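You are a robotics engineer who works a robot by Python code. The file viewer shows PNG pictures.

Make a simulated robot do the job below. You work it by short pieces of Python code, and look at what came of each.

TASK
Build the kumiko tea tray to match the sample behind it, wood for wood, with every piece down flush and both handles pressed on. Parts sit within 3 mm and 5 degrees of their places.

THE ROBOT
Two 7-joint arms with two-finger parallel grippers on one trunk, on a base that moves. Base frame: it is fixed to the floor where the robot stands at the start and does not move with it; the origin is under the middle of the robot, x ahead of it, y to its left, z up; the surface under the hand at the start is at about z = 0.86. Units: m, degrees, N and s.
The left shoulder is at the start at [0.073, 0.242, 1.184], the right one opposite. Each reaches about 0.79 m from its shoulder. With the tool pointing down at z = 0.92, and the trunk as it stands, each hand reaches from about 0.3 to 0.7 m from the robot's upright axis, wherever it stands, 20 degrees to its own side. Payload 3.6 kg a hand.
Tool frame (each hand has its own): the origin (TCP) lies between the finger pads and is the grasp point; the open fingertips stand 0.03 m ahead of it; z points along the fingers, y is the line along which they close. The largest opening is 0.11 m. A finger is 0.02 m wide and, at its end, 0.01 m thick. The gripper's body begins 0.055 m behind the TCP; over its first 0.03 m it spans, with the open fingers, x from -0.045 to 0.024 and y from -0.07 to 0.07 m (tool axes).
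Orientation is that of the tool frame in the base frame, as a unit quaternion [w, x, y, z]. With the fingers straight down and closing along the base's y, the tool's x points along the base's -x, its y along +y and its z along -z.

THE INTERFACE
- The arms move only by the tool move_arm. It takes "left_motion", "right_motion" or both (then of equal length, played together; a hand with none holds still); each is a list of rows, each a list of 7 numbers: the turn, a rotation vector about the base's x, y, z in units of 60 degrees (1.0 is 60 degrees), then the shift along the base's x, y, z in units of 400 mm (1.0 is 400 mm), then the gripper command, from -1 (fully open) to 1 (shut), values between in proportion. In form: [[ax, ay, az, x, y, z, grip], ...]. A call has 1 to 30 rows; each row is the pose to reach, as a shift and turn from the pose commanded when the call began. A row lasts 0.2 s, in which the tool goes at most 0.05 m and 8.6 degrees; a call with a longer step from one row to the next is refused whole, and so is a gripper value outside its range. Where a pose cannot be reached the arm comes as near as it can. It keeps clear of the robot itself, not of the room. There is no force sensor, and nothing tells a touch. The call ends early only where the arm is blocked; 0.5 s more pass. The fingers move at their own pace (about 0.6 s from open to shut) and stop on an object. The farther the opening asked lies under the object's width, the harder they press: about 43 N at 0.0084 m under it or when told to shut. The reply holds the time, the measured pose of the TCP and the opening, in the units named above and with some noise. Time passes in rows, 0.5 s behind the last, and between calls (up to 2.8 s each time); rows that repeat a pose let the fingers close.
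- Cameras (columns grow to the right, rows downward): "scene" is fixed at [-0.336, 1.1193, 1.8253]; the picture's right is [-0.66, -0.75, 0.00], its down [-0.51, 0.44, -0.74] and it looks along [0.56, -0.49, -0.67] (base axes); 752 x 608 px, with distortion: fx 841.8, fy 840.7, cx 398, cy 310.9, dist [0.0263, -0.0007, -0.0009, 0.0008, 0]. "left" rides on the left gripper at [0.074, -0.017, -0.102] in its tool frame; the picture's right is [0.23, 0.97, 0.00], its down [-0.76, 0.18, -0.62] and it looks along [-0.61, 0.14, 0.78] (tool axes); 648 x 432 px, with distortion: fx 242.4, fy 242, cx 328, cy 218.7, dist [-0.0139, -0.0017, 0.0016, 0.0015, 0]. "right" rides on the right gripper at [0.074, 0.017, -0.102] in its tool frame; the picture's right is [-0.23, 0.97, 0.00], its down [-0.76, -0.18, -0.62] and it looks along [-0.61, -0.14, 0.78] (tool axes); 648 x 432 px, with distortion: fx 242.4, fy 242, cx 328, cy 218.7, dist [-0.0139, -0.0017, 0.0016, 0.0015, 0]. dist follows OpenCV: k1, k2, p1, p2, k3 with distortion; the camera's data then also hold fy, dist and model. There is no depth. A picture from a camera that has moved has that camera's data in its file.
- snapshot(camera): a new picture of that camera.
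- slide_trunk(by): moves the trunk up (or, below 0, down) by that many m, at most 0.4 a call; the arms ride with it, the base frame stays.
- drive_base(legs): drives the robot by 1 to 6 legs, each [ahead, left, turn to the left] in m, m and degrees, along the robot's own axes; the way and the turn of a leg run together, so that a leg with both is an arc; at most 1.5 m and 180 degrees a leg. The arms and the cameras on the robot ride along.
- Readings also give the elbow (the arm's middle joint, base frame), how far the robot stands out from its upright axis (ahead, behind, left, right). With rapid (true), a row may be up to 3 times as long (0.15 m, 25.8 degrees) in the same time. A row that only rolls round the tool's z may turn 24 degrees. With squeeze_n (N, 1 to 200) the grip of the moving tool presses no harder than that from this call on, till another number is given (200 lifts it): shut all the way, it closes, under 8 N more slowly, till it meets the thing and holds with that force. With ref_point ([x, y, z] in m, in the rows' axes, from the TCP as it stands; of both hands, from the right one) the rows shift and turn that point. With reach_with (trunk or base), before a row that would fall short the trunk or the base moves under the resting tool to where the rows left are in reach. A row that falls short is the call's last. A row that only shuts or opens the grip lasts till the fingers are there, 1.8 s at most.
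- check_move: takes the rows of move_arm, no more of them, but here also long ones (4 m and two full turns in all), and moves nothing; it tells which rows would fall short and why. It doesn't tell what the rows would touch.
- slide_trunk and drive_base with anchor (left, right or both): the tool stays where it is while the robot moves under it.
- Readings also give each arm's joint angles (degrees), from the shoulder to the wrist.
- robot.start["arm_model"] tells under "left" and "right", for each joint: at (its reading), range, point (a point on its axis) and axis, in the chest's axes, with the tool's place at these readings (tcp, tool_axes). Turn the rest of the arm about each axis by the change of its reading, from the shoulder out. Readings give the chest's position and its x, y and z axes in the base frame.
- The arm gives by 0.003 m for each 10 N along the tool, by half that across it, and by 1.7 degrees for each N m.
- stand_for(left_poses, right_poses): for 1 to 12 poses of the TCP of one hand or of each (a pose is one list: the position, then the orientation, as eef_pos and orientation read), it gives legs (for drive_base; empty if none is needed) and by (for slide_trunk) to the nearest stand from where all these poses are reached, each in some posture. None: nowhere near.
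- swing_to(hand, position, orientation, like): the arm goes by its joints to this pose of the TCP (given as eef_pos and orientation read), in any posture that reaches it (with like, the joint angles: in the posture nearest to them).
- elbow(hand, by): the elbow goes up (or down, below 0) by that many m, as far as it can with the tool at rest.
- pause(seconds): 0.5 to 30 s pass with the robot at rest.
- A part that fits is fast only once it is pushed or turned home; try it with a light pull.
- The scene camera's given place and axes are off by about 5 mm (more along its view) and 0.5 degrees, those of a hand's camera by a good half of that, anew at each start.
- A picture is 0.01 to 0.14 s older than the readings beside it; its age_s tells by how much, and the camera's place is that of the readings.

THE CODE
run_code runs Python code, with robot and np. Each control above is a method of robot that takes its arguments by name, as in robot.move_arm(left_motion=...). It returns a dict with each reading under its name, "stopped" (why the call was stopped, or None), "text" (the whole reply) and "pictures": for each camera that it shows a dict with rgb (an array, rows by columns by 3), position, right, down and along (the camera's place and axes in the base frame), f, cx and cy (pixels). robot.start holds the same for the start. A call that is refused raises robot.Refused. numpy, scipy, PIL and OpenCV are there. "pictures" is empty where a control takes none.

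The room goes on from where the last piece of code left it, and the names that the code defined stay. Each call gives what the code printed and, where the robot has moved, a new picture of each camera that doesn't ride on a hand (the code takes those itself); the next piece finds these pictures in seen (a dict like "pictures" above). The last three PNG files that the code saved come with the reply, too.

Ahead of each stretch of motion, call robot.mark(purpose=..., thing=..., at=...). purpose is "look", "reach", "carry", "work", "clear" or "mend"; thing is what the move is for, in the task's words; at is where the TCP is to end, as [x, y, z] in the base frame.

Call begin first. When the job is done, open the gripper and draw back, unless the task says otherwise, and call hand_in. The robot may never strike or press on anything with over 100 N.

Request:
begin()

```text
The code runs in /workdir/runs/start0.
clock: 0.0
left_eef_pos: [0.3161, 0.3468, 1.1046]
left_orientation: [0.001, -0.001, 1.0, -0.001]
left_width: 0.1099
left_joint angles: [84.8, 82.8, -49.7, 134.6, 163.9, -142.1, 110.1]
left_elbow: [0.1346, 0.547, 1.188]
right_eef_pos: [0.347, 0.0302, 1.1355]
right_orientation: [-0.001, 0.0, 1.0, 0.001]
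right_width: 0.1098
right_joint angles: [126.9, 8.6, -91.1, 105.3, -94.5, 103.8, -117.1]
right_elbow: [0.3492, -0.2574, 1.333]
trunk travel left (down, up): [-0.3, 0.463]
robot x, y, heading: [0.0038, -0.0011, -0.0]
stands out: [0.424, 0.286, 0.618, 0.313]
chest position: [0.0535, 0.0007, 1.1863]
chest axes: [[0.989, 0.0, -0.1479], [0.0, 1.0, -0.0002], [0.1479, 0.0002, 0.989]]
at 0 s; pictures: scene
```

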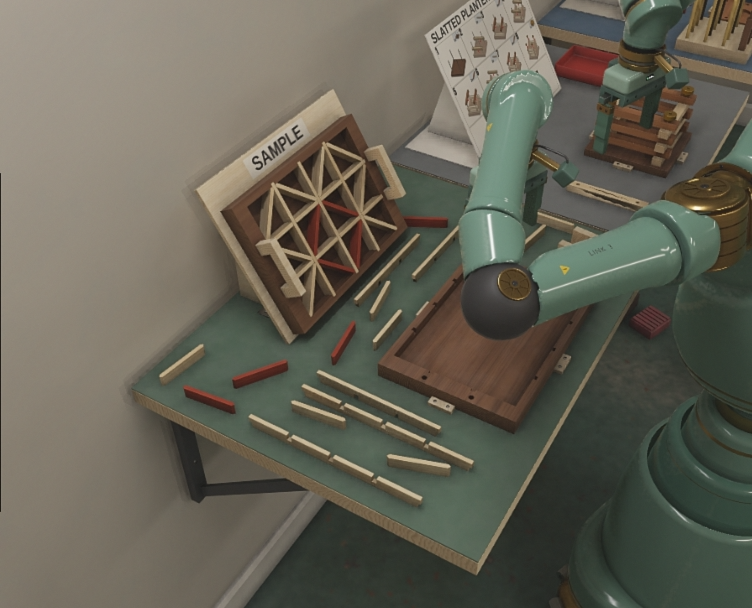

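```python
from PIL import Image
import cv2, json
print(robot.start.keys())
print(robot.start['text'])
print(robot.start['arm_model'])
S={}
for c in ['scene','left','right']:
    r=robot.snapshot(camera=c)
    p=r['pictures'][c]
    S[c]=p
    print({k:v for k,v in p.items() if k!='rgb'})
    im=Image.fromarray(p['rgb']); im=im.resize((im.width*2,im.height*2),Image.LANCZOS); im.save(f'{c}0.png')
```

```text
dict_keys(['stopped', 'text', 'clock', 'left_eef_pos', 'left_orientation', 'left_width', 'left_joint angles', 'left_elbow', 'right_eef_pos', 'right_orientation', 'right_width', 'right_joint angles', 'right_elbow', 'trunk travel left (down, up)', 'robot x, y, heading', 'stands out', 'chest position', 'chest axes', 'pictures', 'arm_model'])
clock: 0.0
left_eef_pos: [0.3161, 0.3468, 1.1046]
left_orientation: [0.001, -0.001, 1.0, -0.001]
left_width: 0.1099
left_joint angles: [84.8, 82.8, -49.7, 134.6, 163.9, -142.1, 110.1]
left_elbow: [0.1346, 0.547, 1.188]
right_eef_pos: [0.347, 0.0302, 1.1355]
right_orientation: [-0.001, 0.0, 1.0, 0.001]
right_width: 0.1098
right_joint angles: [126.9, 8.6, -91.1, 105.3, -94.5, 103.8, -117.1]
right_elbow: [0.3492, -0.2574, 1.333]
trunk travel left (down, up): [-0.3, 0.463]
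robot x, y, heading: [0.0038, -0.0011, -0.0]
stands out: [0.424, 0.286, 0.618, 0.313]
chest position: [0.0535, 0.0007, 1.1863]
chest axes: [[0.989, 0.0, -0.1479], [0.0, 1.0, -0.0002], [0.1479, 0.0002, 0.989]]
{'left': {'at': [84.82, 82.77, -49.66, 134.63, 163.86, -142.13, 110.11], 'range': [[-66.0, 170.0], [-23.0, 147.0], [-147.0, 147.0], [2.0, 144.0], [-164.0, 164.0], [-164.0, 164.0], [-172.0, 172.0]], 'point': [[0.0194, 0.1734, 0.0002], [0.0194, 0.2415, 0.0002], [0.0312, 0.3343, -0.0008], [0.0822, 0.5482, 0.0136], [0.1465, 0.4963, 0.0637], [0.2423, 0.3464, 0.1457], [0.2504, 0.3465, 0.0913]], 'axis': [[0.0, -1.0, -0.0002], [0.0898, -0.0002, 0.996], [-0.1253, -0.9921, 0.0111], [0.5711, -0.0813, -0.8168], [-0.4894, 0.7652, -0.4183], [-0.8784, 0.2966, 0.3746], [-0.1478, -0.0005, 0.989]], 'slides': [False, False, False, False, False, False, False], 'tcp': [0.2704, 0.3465, -0.0423], 'tool_axes': [[-0.989, -0.001, -0.1477], [-0.001, 1.0, 0.0003], [0.1478, 0.0005, -0.989]]}, 'right': {'at': [126.88, 8.57, -91.06, 105.28, -94.54, 103.83, -117.11], 'range': [[-66.0, 170.0], [-23.0, 147.0], [-147.0, 147.0], [2.0, 144.0], [-164.0, 164.0], [-164.0, 164.0], [-172.0, 172.0]], 'point': [[0.0194, -0.1739, 0.0002], [0.0194, -0.2419, 0.0002], [0.0935, -0.2559, 0.0557], [0.2699, -0.2596, 0.1876], [0.2856, -0.1647, 0.1971], [0.2693, 0.0298, 0.1806], [0.2775, 0.0298, 0.1262]], 'axis': [[0.0, -1.0, -0.0002], [0.6005, 0.0002, -0.7996], [0.7907, -0.1491, 0.5938], [-0.5982, 0.0181, 0.8012], [-0.0828, 0.993, -0.0842], [-0.6884, 0.3947, -0.6085], [0.1477, -0.0001, -0.989]], 'slides': [False, False, False, False, False, False, False], 'tcp': [0.2974, 0.0297, -0.0073], 'tool_axes': [[-0.989, 0.0002, -0.1477], [0.0002, 1.0, -0.0001], [0.1477, -0.0001, -0.989]]}}
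{'position': array([-0.336 ,  1.1193,  1.8253]), 'right': array([-0.6566, -0.7542,  0.    ]), 'down': array([-0.5051,  0.4397, -0.7426]), 'along': array([ 0.5601, -0.4876, -0.6697]), 'f': 841.8, 'cx': 398.0, 'cy': 310.9, 'fy': 840.7, 'dist': array([ 0.0263, -0.0007, -0.0009,  0.0008,  0.    ]), 'model': 'radial', 'age_s': 0.038}
{'position': array([0.2408, 0.3296, 1.2066]), 'right': array([-0.2287,  0.9735, -0.0011]), 'down': array([0.7612, 0.1795, 0.6232]), 'along': array([ 0.6069,  0.1416, -0.782 ]), 'f': 242.4, 'cx': 328.0, 'cy': 218.7, 'fy': 242.0, 'dist': array([-0.0139, -0.0017,  0.0016,  0.0015,  0.    ]), 'model': 'radial', 'age_s': 0.022}
{'position': array([0.2738, 0.0487, 1.2369]), 'right': array([ 0.2289,  0.9735, -0.0026]), 'down': array([ 0.7616, -0.1775,  0.6233]), 'along': array([ 0.6063, -0.1446, -0.782 ]), 'f': 242.4, 'cx': 328.0, 'cy': 218.7, 'fy': 242.0, 'dist': array([-0.0139, -0.0017,  0.0016,  0.0015,  0.    ]), 'model': 'radial', 'age_s': 0.049}
at 0 s; pictures: scene0.png, left0.png, right0.png
```

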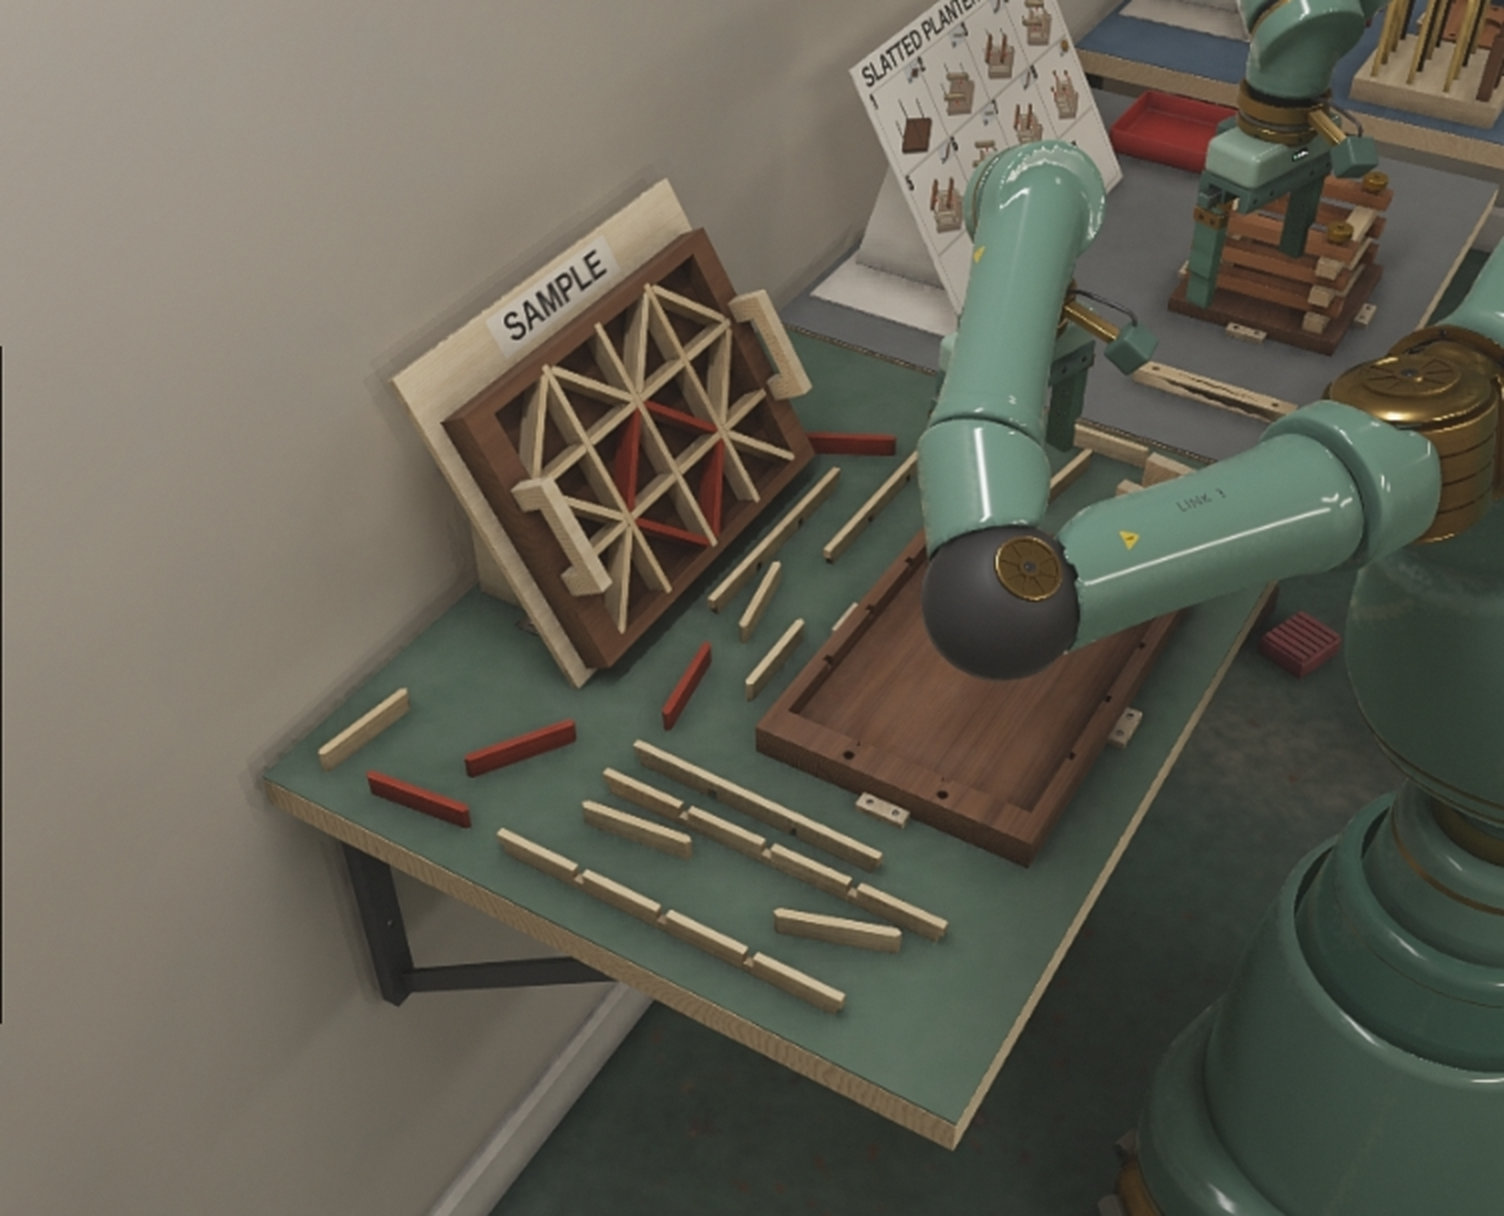

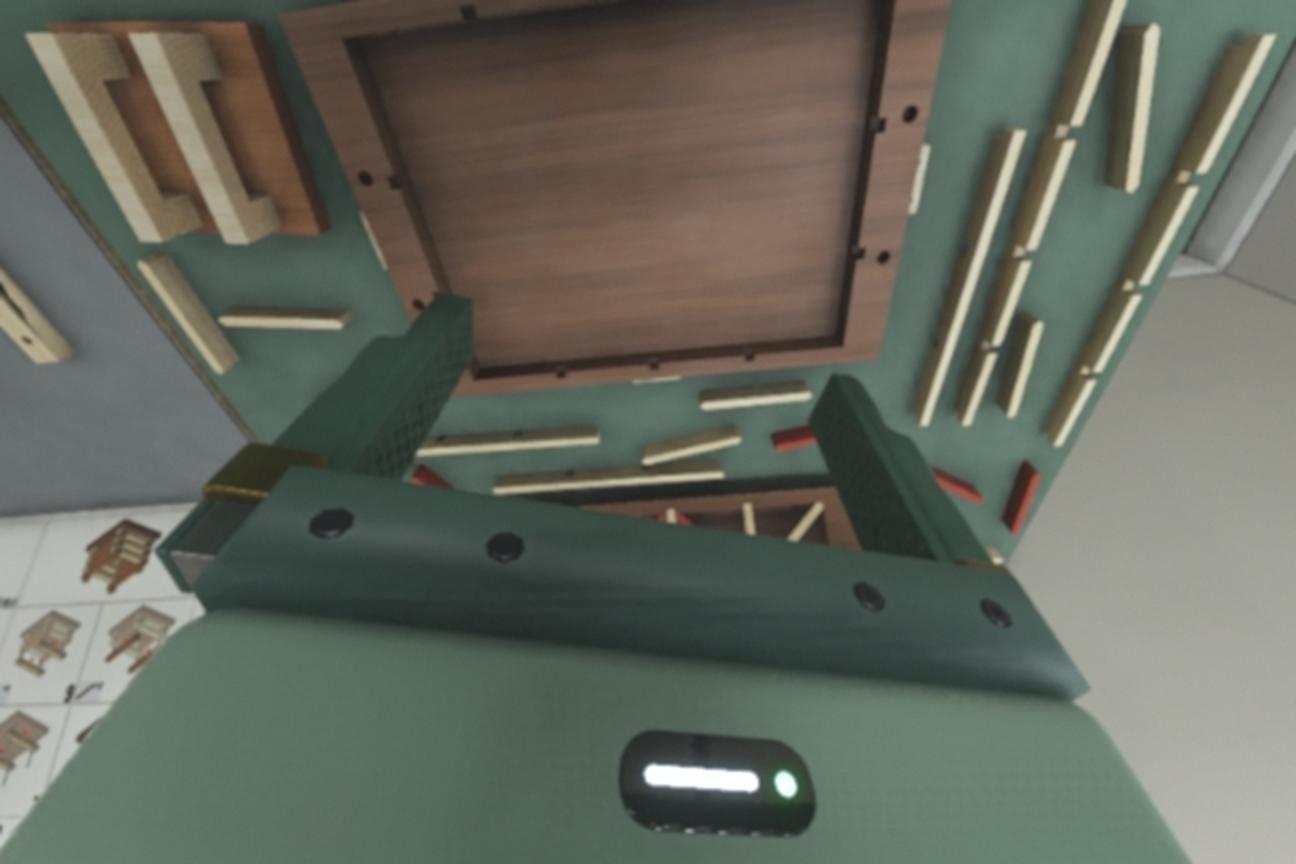

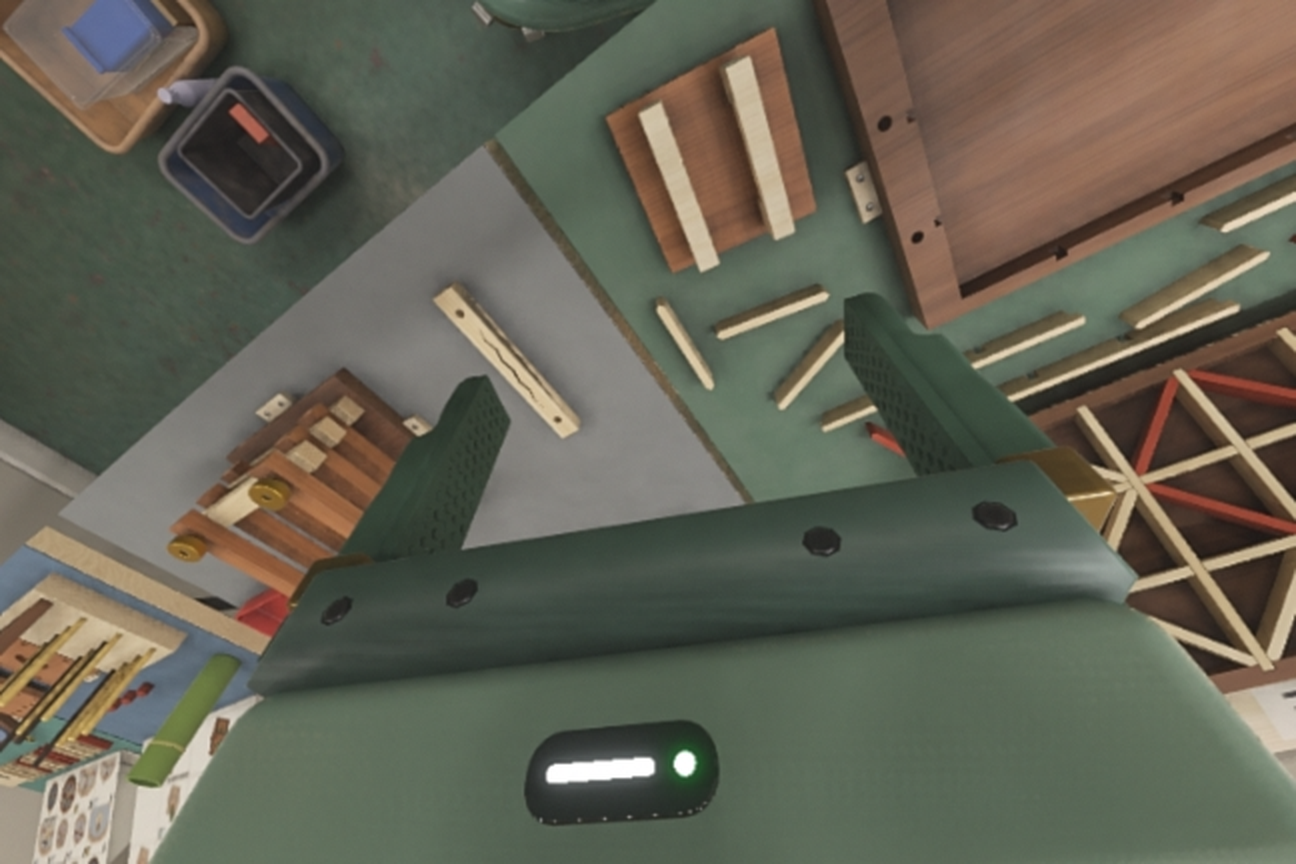

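```python
from scipy.spatial.transform import Rotation as Rot
from PIL import ImageDraw
def Kd(p):
    return np.array([[p['f'],0,p['cx']],[0,p.get('fy',p['f']),p['cy']],[0,0,1.]]), np.array(p['dist'],float)
def Rc(p):
    R=np.array([p['right'],p['down'],p['along']],float)
    u,s,vt=np.linalg.svd(R); return u@vt
def proj(p,X):
    X=np.asarray(X,float); sh=X.shape[:-1]; X=X.reshape(-1,3)
    c=(X-p['position'])@Rc(p).T
    x=c[:,0]/c[:,2]; y=c[:,1]/c[:,2]
    k1,k2,p1,p2,k3=p['dist']; r2=x*x+y*y
    rad=1+k1*r2+k2*r2*r2+k3*r2**3
    xd=x*rad+2*p1*x*y+p2*(r2+2*x*x); yd=y*rad+p1*(r2+2*y*y)+2*p2*x*y
    u=p['f']*xd+p['cx']; v=p['fy']*yd+p['cy']
    bad=(c[:,2]<=0.005)|(r2>6)
    u[bad]=-1e4; v[bad]=-1e4
    return np.stack([u,v],-1).reshape(sh+(2,))
def ray(p,uv):
    K,d=Kd(p); uv=np.asarray(uv,float).reshape(-1,1,2)
    n=cv2.undistortPointsIter(uv,K,d,None,None,(cv2.TERM_CRITERIA_COUNT|cv2.TERM_CRITERIA_EPS,50,1e-10)).reshape(-1,2)
    D=np.c_[n,np.ones(len(n))]@Rc(p)
    return D/np.linalg.norm(D,axis=1,keepdims=True)
def onz(p,uv,z):
    D=ray(p,uv); t=(z-p['position'][2])/D[:,2]
    return p['position']+D*t[:,None]
def tri(obs):
    A=np.zeros((3,3)); b=np.zeros(3)
    for p,uv in obs:
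        d=ray(p,uv)[0]; M=np.eye(3)-np.outer(d,d); A+=M; b+=M@p['position']
    X=np.linalg.solve(A,b)
    return X,[np.round(proj(p,X)-np.array(uv),2) for p,uv in obs]
def ortho(p,z,x0,x1,y0,y1,res=0.001,grid=0.05,name=None):
    # up = +x, left=+y
    xs=np.arange(x1,x0,-res); ys=np.arange(y1,y0,-res)
    X,Y=np.meshgrid(xs,ys,indexing='ij')
    uv=proj(p,np.stack([X,Y,np.full_like(X,z)],-1)).astype(np.float32)
    im=cv2.remap(p['rgb'],uv[...,0],uv[...,1],cv2.INTER_CUBIC)
    im=Image.fromarray(im); d=ImageDraw.Draw(im)
    if grid:
        for x in np.arange(np.ceil(x0/grid)*grid,x1,grid):
            r=(x1-x)/res; d.line([(0,r),(12,r)],fill=(255,255,0)); d.text((14,r-5),f'{x:.3f}',fill=(255,255,0))
            for y in np.arange(np.ceil(y0/grid)*grid,y1,grid):
                c=(y1-y)/res; d.line([(c-2,r),(c+2,r)],fill=(0,255,255)); d.line([(c,r-2),(c,r+2)],fill=(0,255,255))
        for y in np.arange(np.ceil(y0/grid)*grid,y1,grid):
            c=(y1-y)/res; d.line([(c,0),(c,12)],fill=(255,255,0)); d.text((c-12,14),f'{y:.3f}',fill=(255,255,0))
    if name: im.save(name)
    return im
def crop(p,u0,v0,u1,v1,s,name=None,tick=10,gain=1.0,pts=None,gamma=1.0):
    a=p['rgb'] if isinstance(p,dict) else p
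    W=int((u1-u0)*s);H=int((v1-v0)*s)
    uu,vv=np.meshgrid(u0+np.arange(W)/s,v0+np.arange(H)/s)
    im=cv2.remap(a,uu.astype(np.float32),vv.astype(np.float32),cv2.INTER_CUBIC)
    im=np.clip(255*(np.clip(im.astype(float)*gain,0,255)/255)**gamma,0,255).astype(np.uint8)
    im=Image.fromarray(im); d=ImageDraw.Draw(im)
    if tick:
        for u in range(int(np.ceil(u0/tick)*tick),int(u1),tick):
            d.line([((u-u0)*s,0),((u-u0)*s,8)],fill=(255,255,0)); d.text(((u-u0)*s-8,10),str(u),fill=(255,255,0))
        for v in range(int(np.ceil(v0/tick)*tick),int(v1),tick):
            d.line([(0,(v-v0)*s),(8,(v-v0)*s)],fill=(255,255,0)); d.text((10,(v-v0)*s-5),str(v),fill=(255,255,0))
    if pts is not None:
        for u,v in np.asarray(pts).reshape(-1,2):
            x=(u-u0)*s;y=(v-v0)*s; d.ellipse([x-2,y-2,x+2,y+2],outline=(0,255,255))
    if name: im.save(name)
    return im
def avgsnap(c,n=5):
    ps=[robot.snapshot(camera=c)['pictures'][c] for i in range(n)]
    p=dict(ps[-1]); p['rgb']=np.round(np.mean([q['rgb'].astype(float) for q in ps],0)).astype(np.uint8)
    for k in ['position','right','down','along']: p[k]=np.mean([q[k] for q in ps],0)
    return p
S={c:avgsnap(c,4) for c in ['scene','left','right']}
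crop(S['scene'],200,90,430,350,5,'a.png',gamma=0.8)
ortho(S['scene'],0.875,0.15,0.8,-0.05,0.85,0.0007,name='b.png')
ortho(S['left'],0.875,0.15,0.8,-0.05,0.85,0.0007,name='c.png')
```

```text
at 0 s; pictures: a.png, b.png, c.png
```

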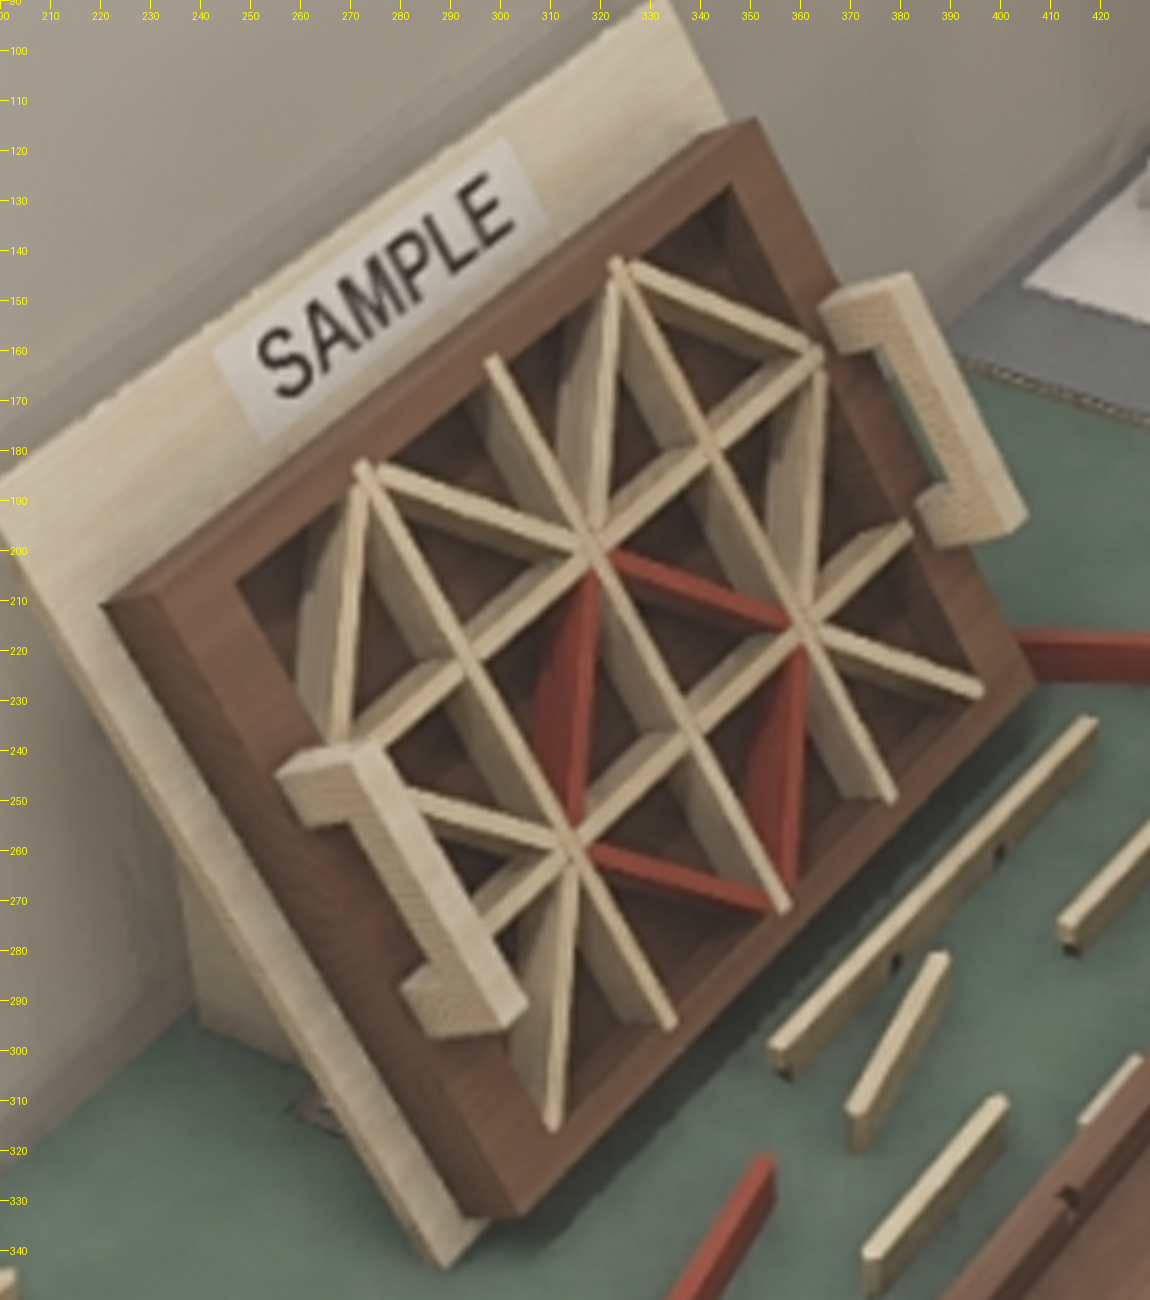

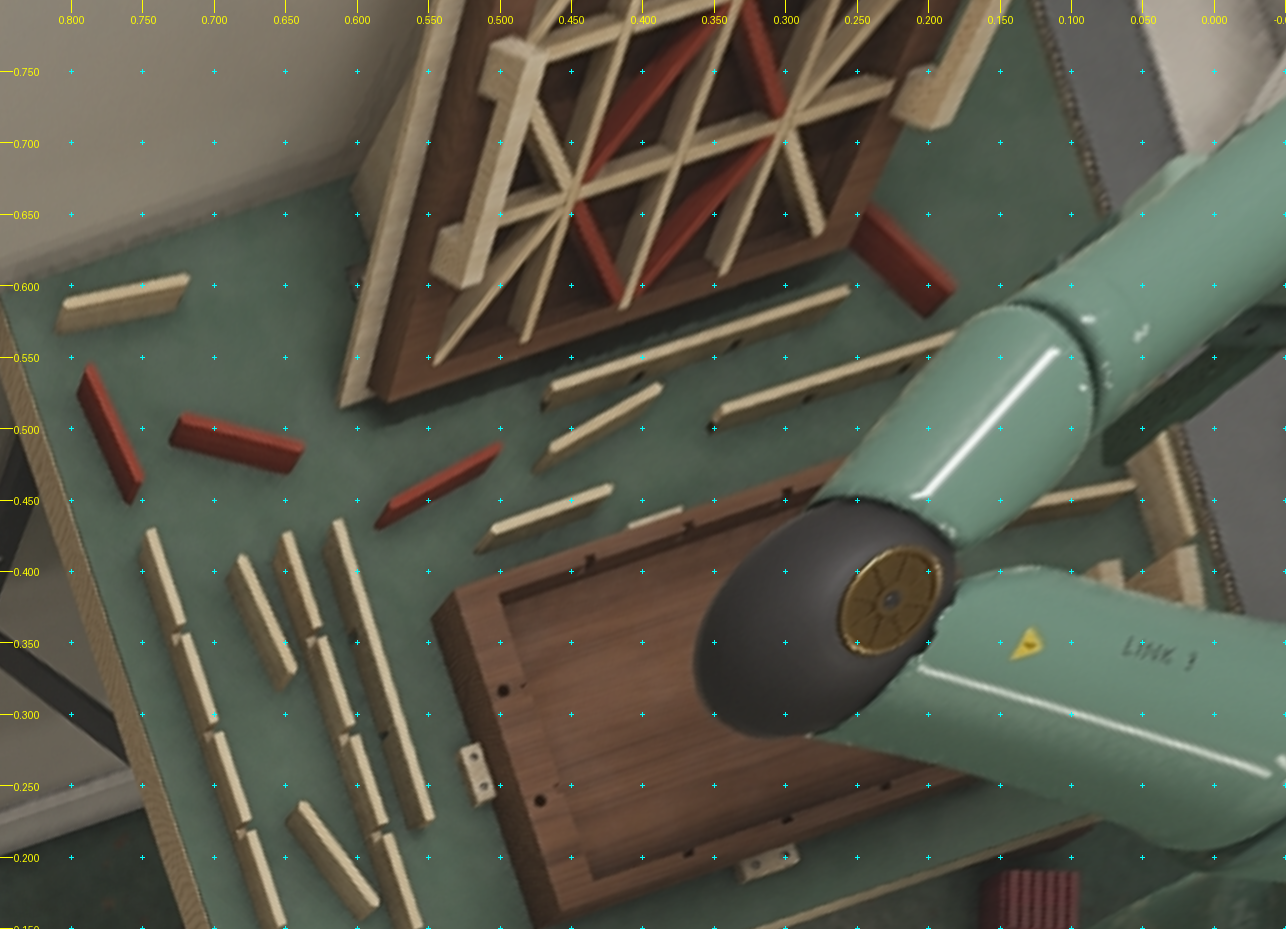

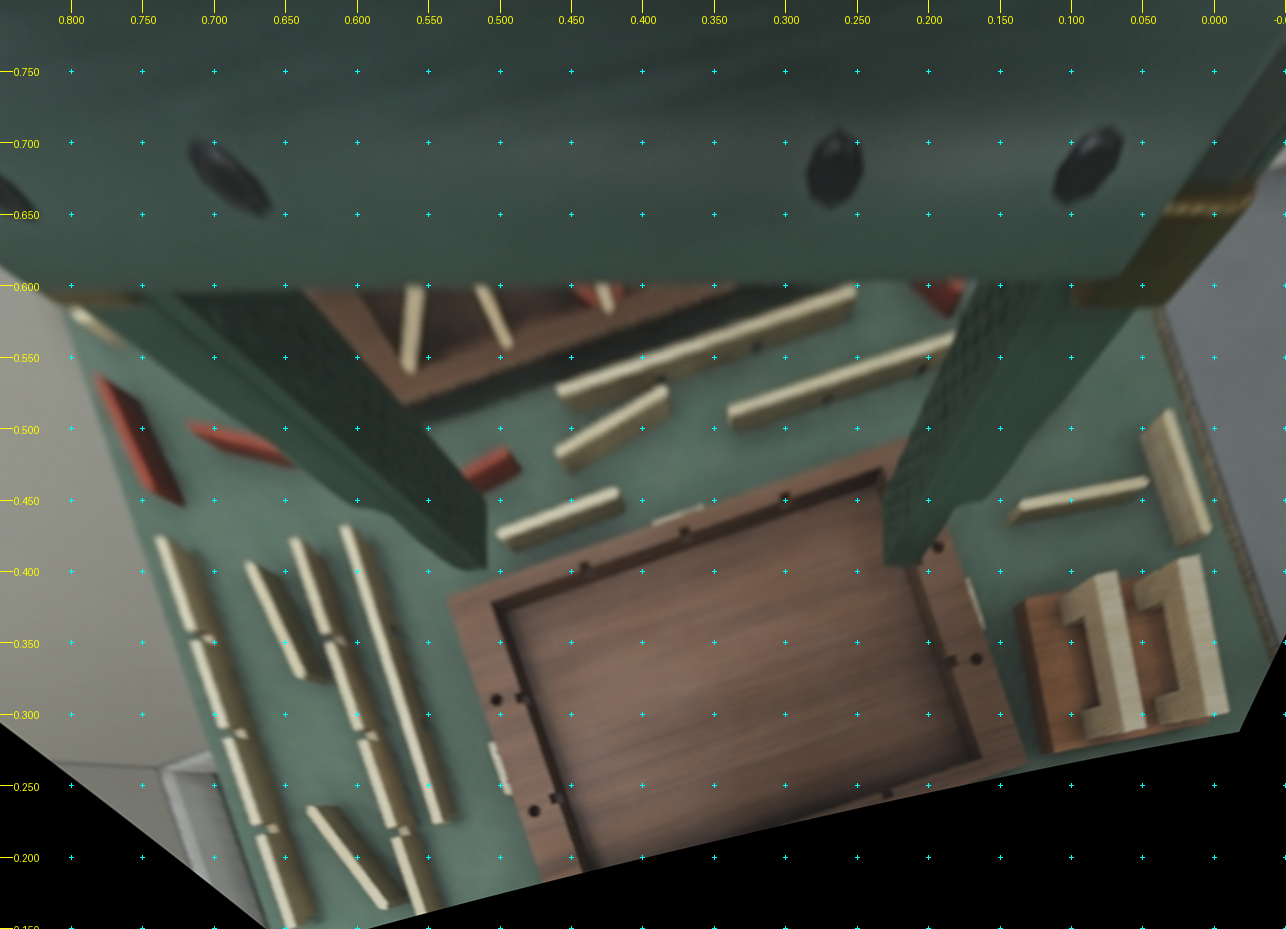

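```python
crop(S['scene'],360,280,600,440,6,'a.png',gamma=0.8)
crop(S['scene'],230,350,490,520,5.5,'b.png',gamma=0.8)
crop(S['right'],290,0,648,260,4,'c.png',gamma=0.9)
```

```text
at 0 s; pictures: a.png, b.png, c.png
```

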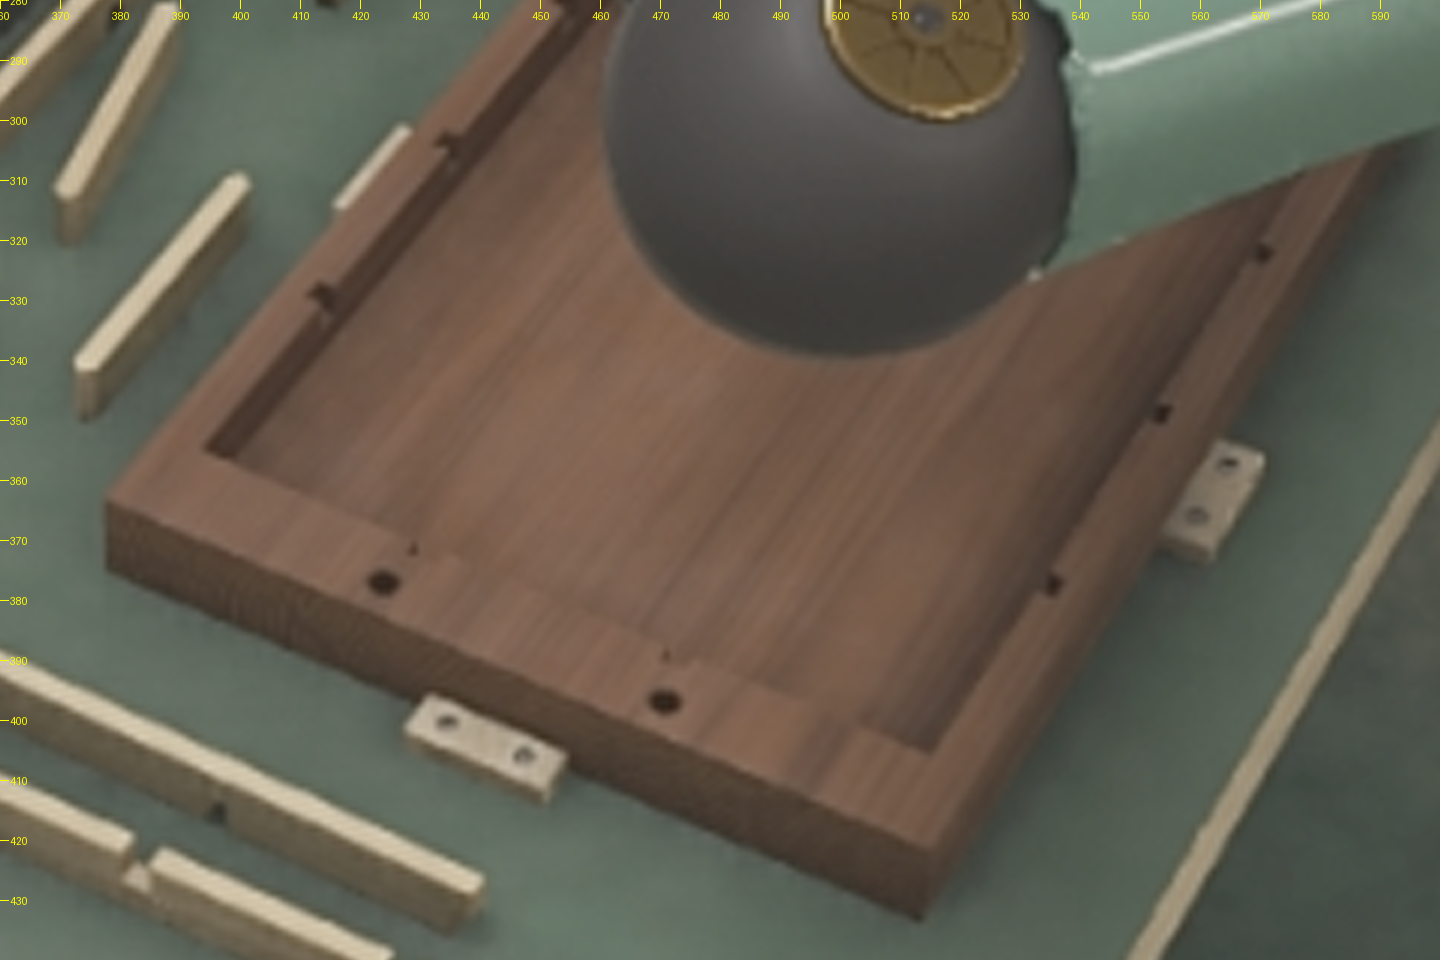

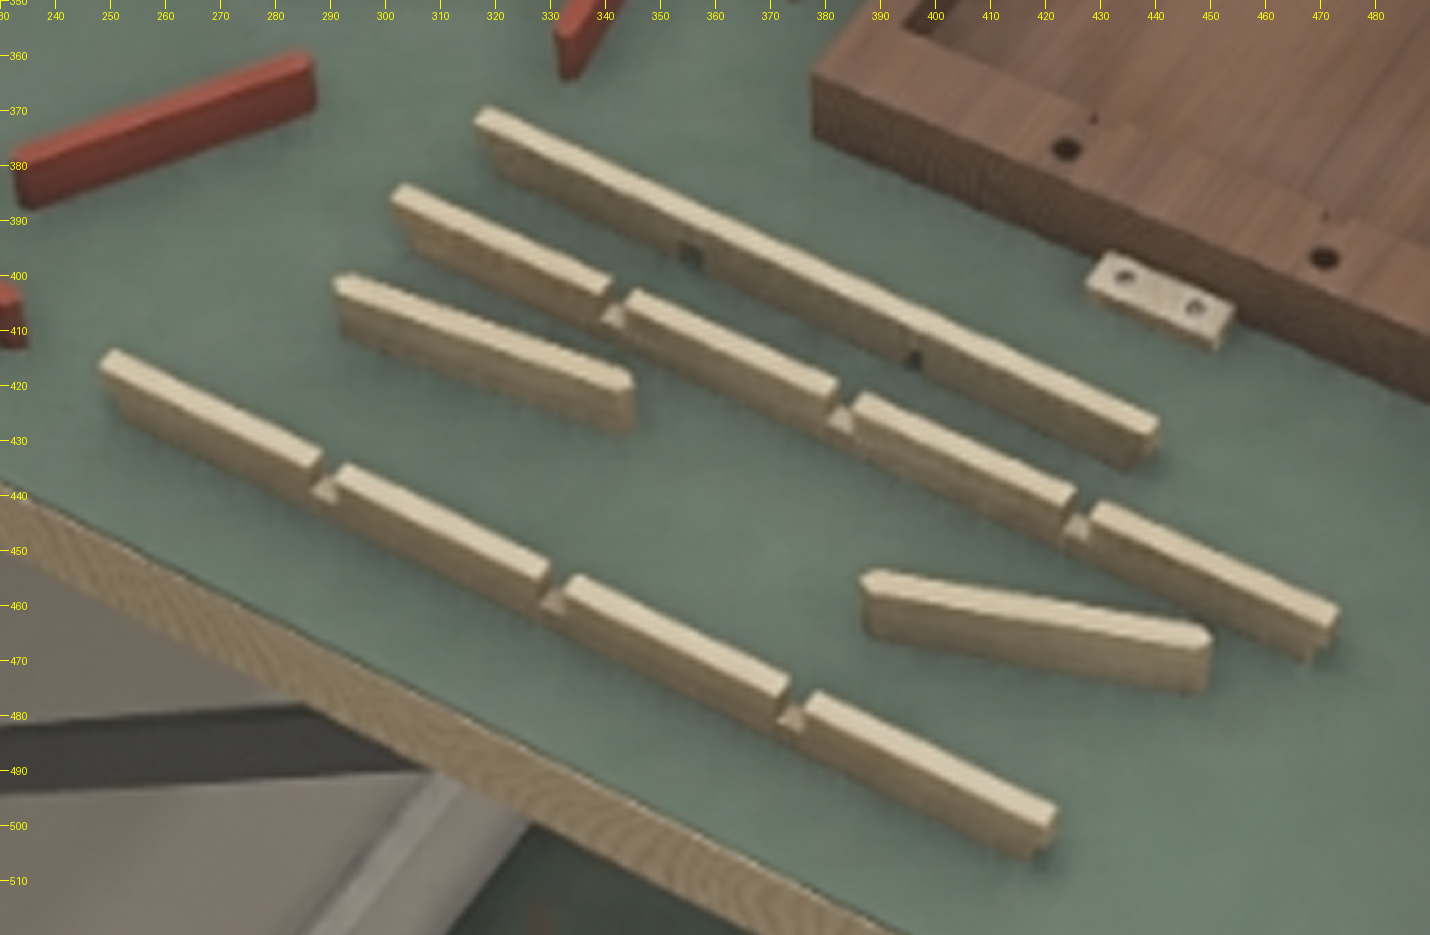

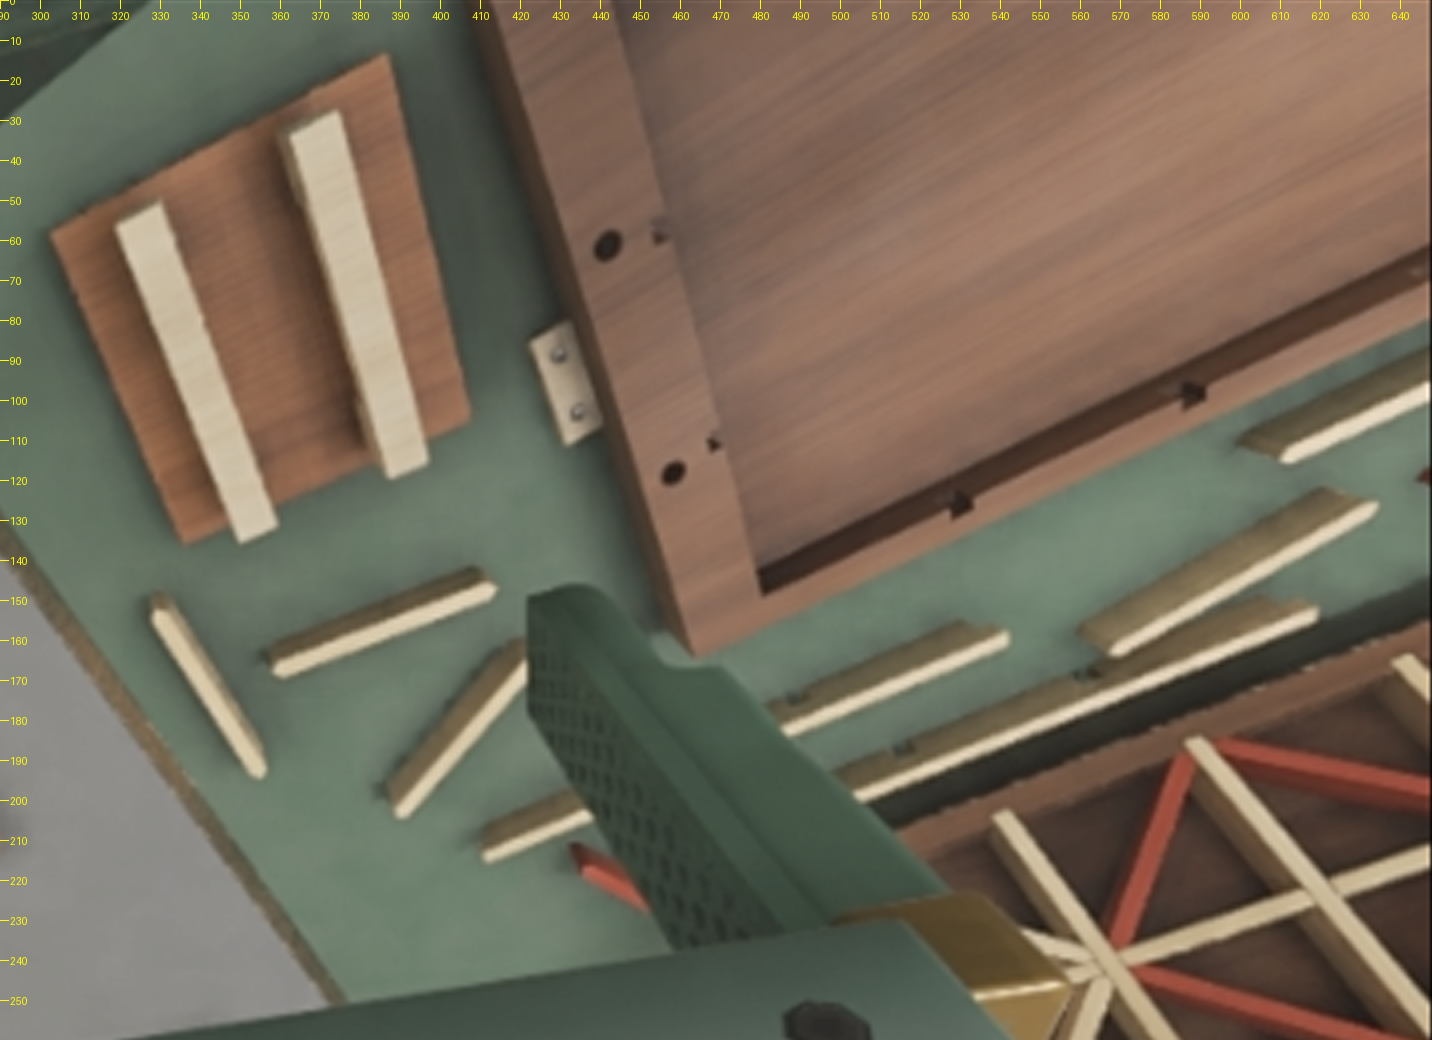

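```python
crop(S['left'],0,0,250,200,5.5,'a.png',gamma=0.9)
crop(S['left'],200,140,460,270,5.5,'b.png',gamma=0.9)
crop(S['left'],400,0,648,280,4.5,'c.png',gamma=0.9)
```

```text
at 0 s; pictures: a.png, b.png, c.png
```

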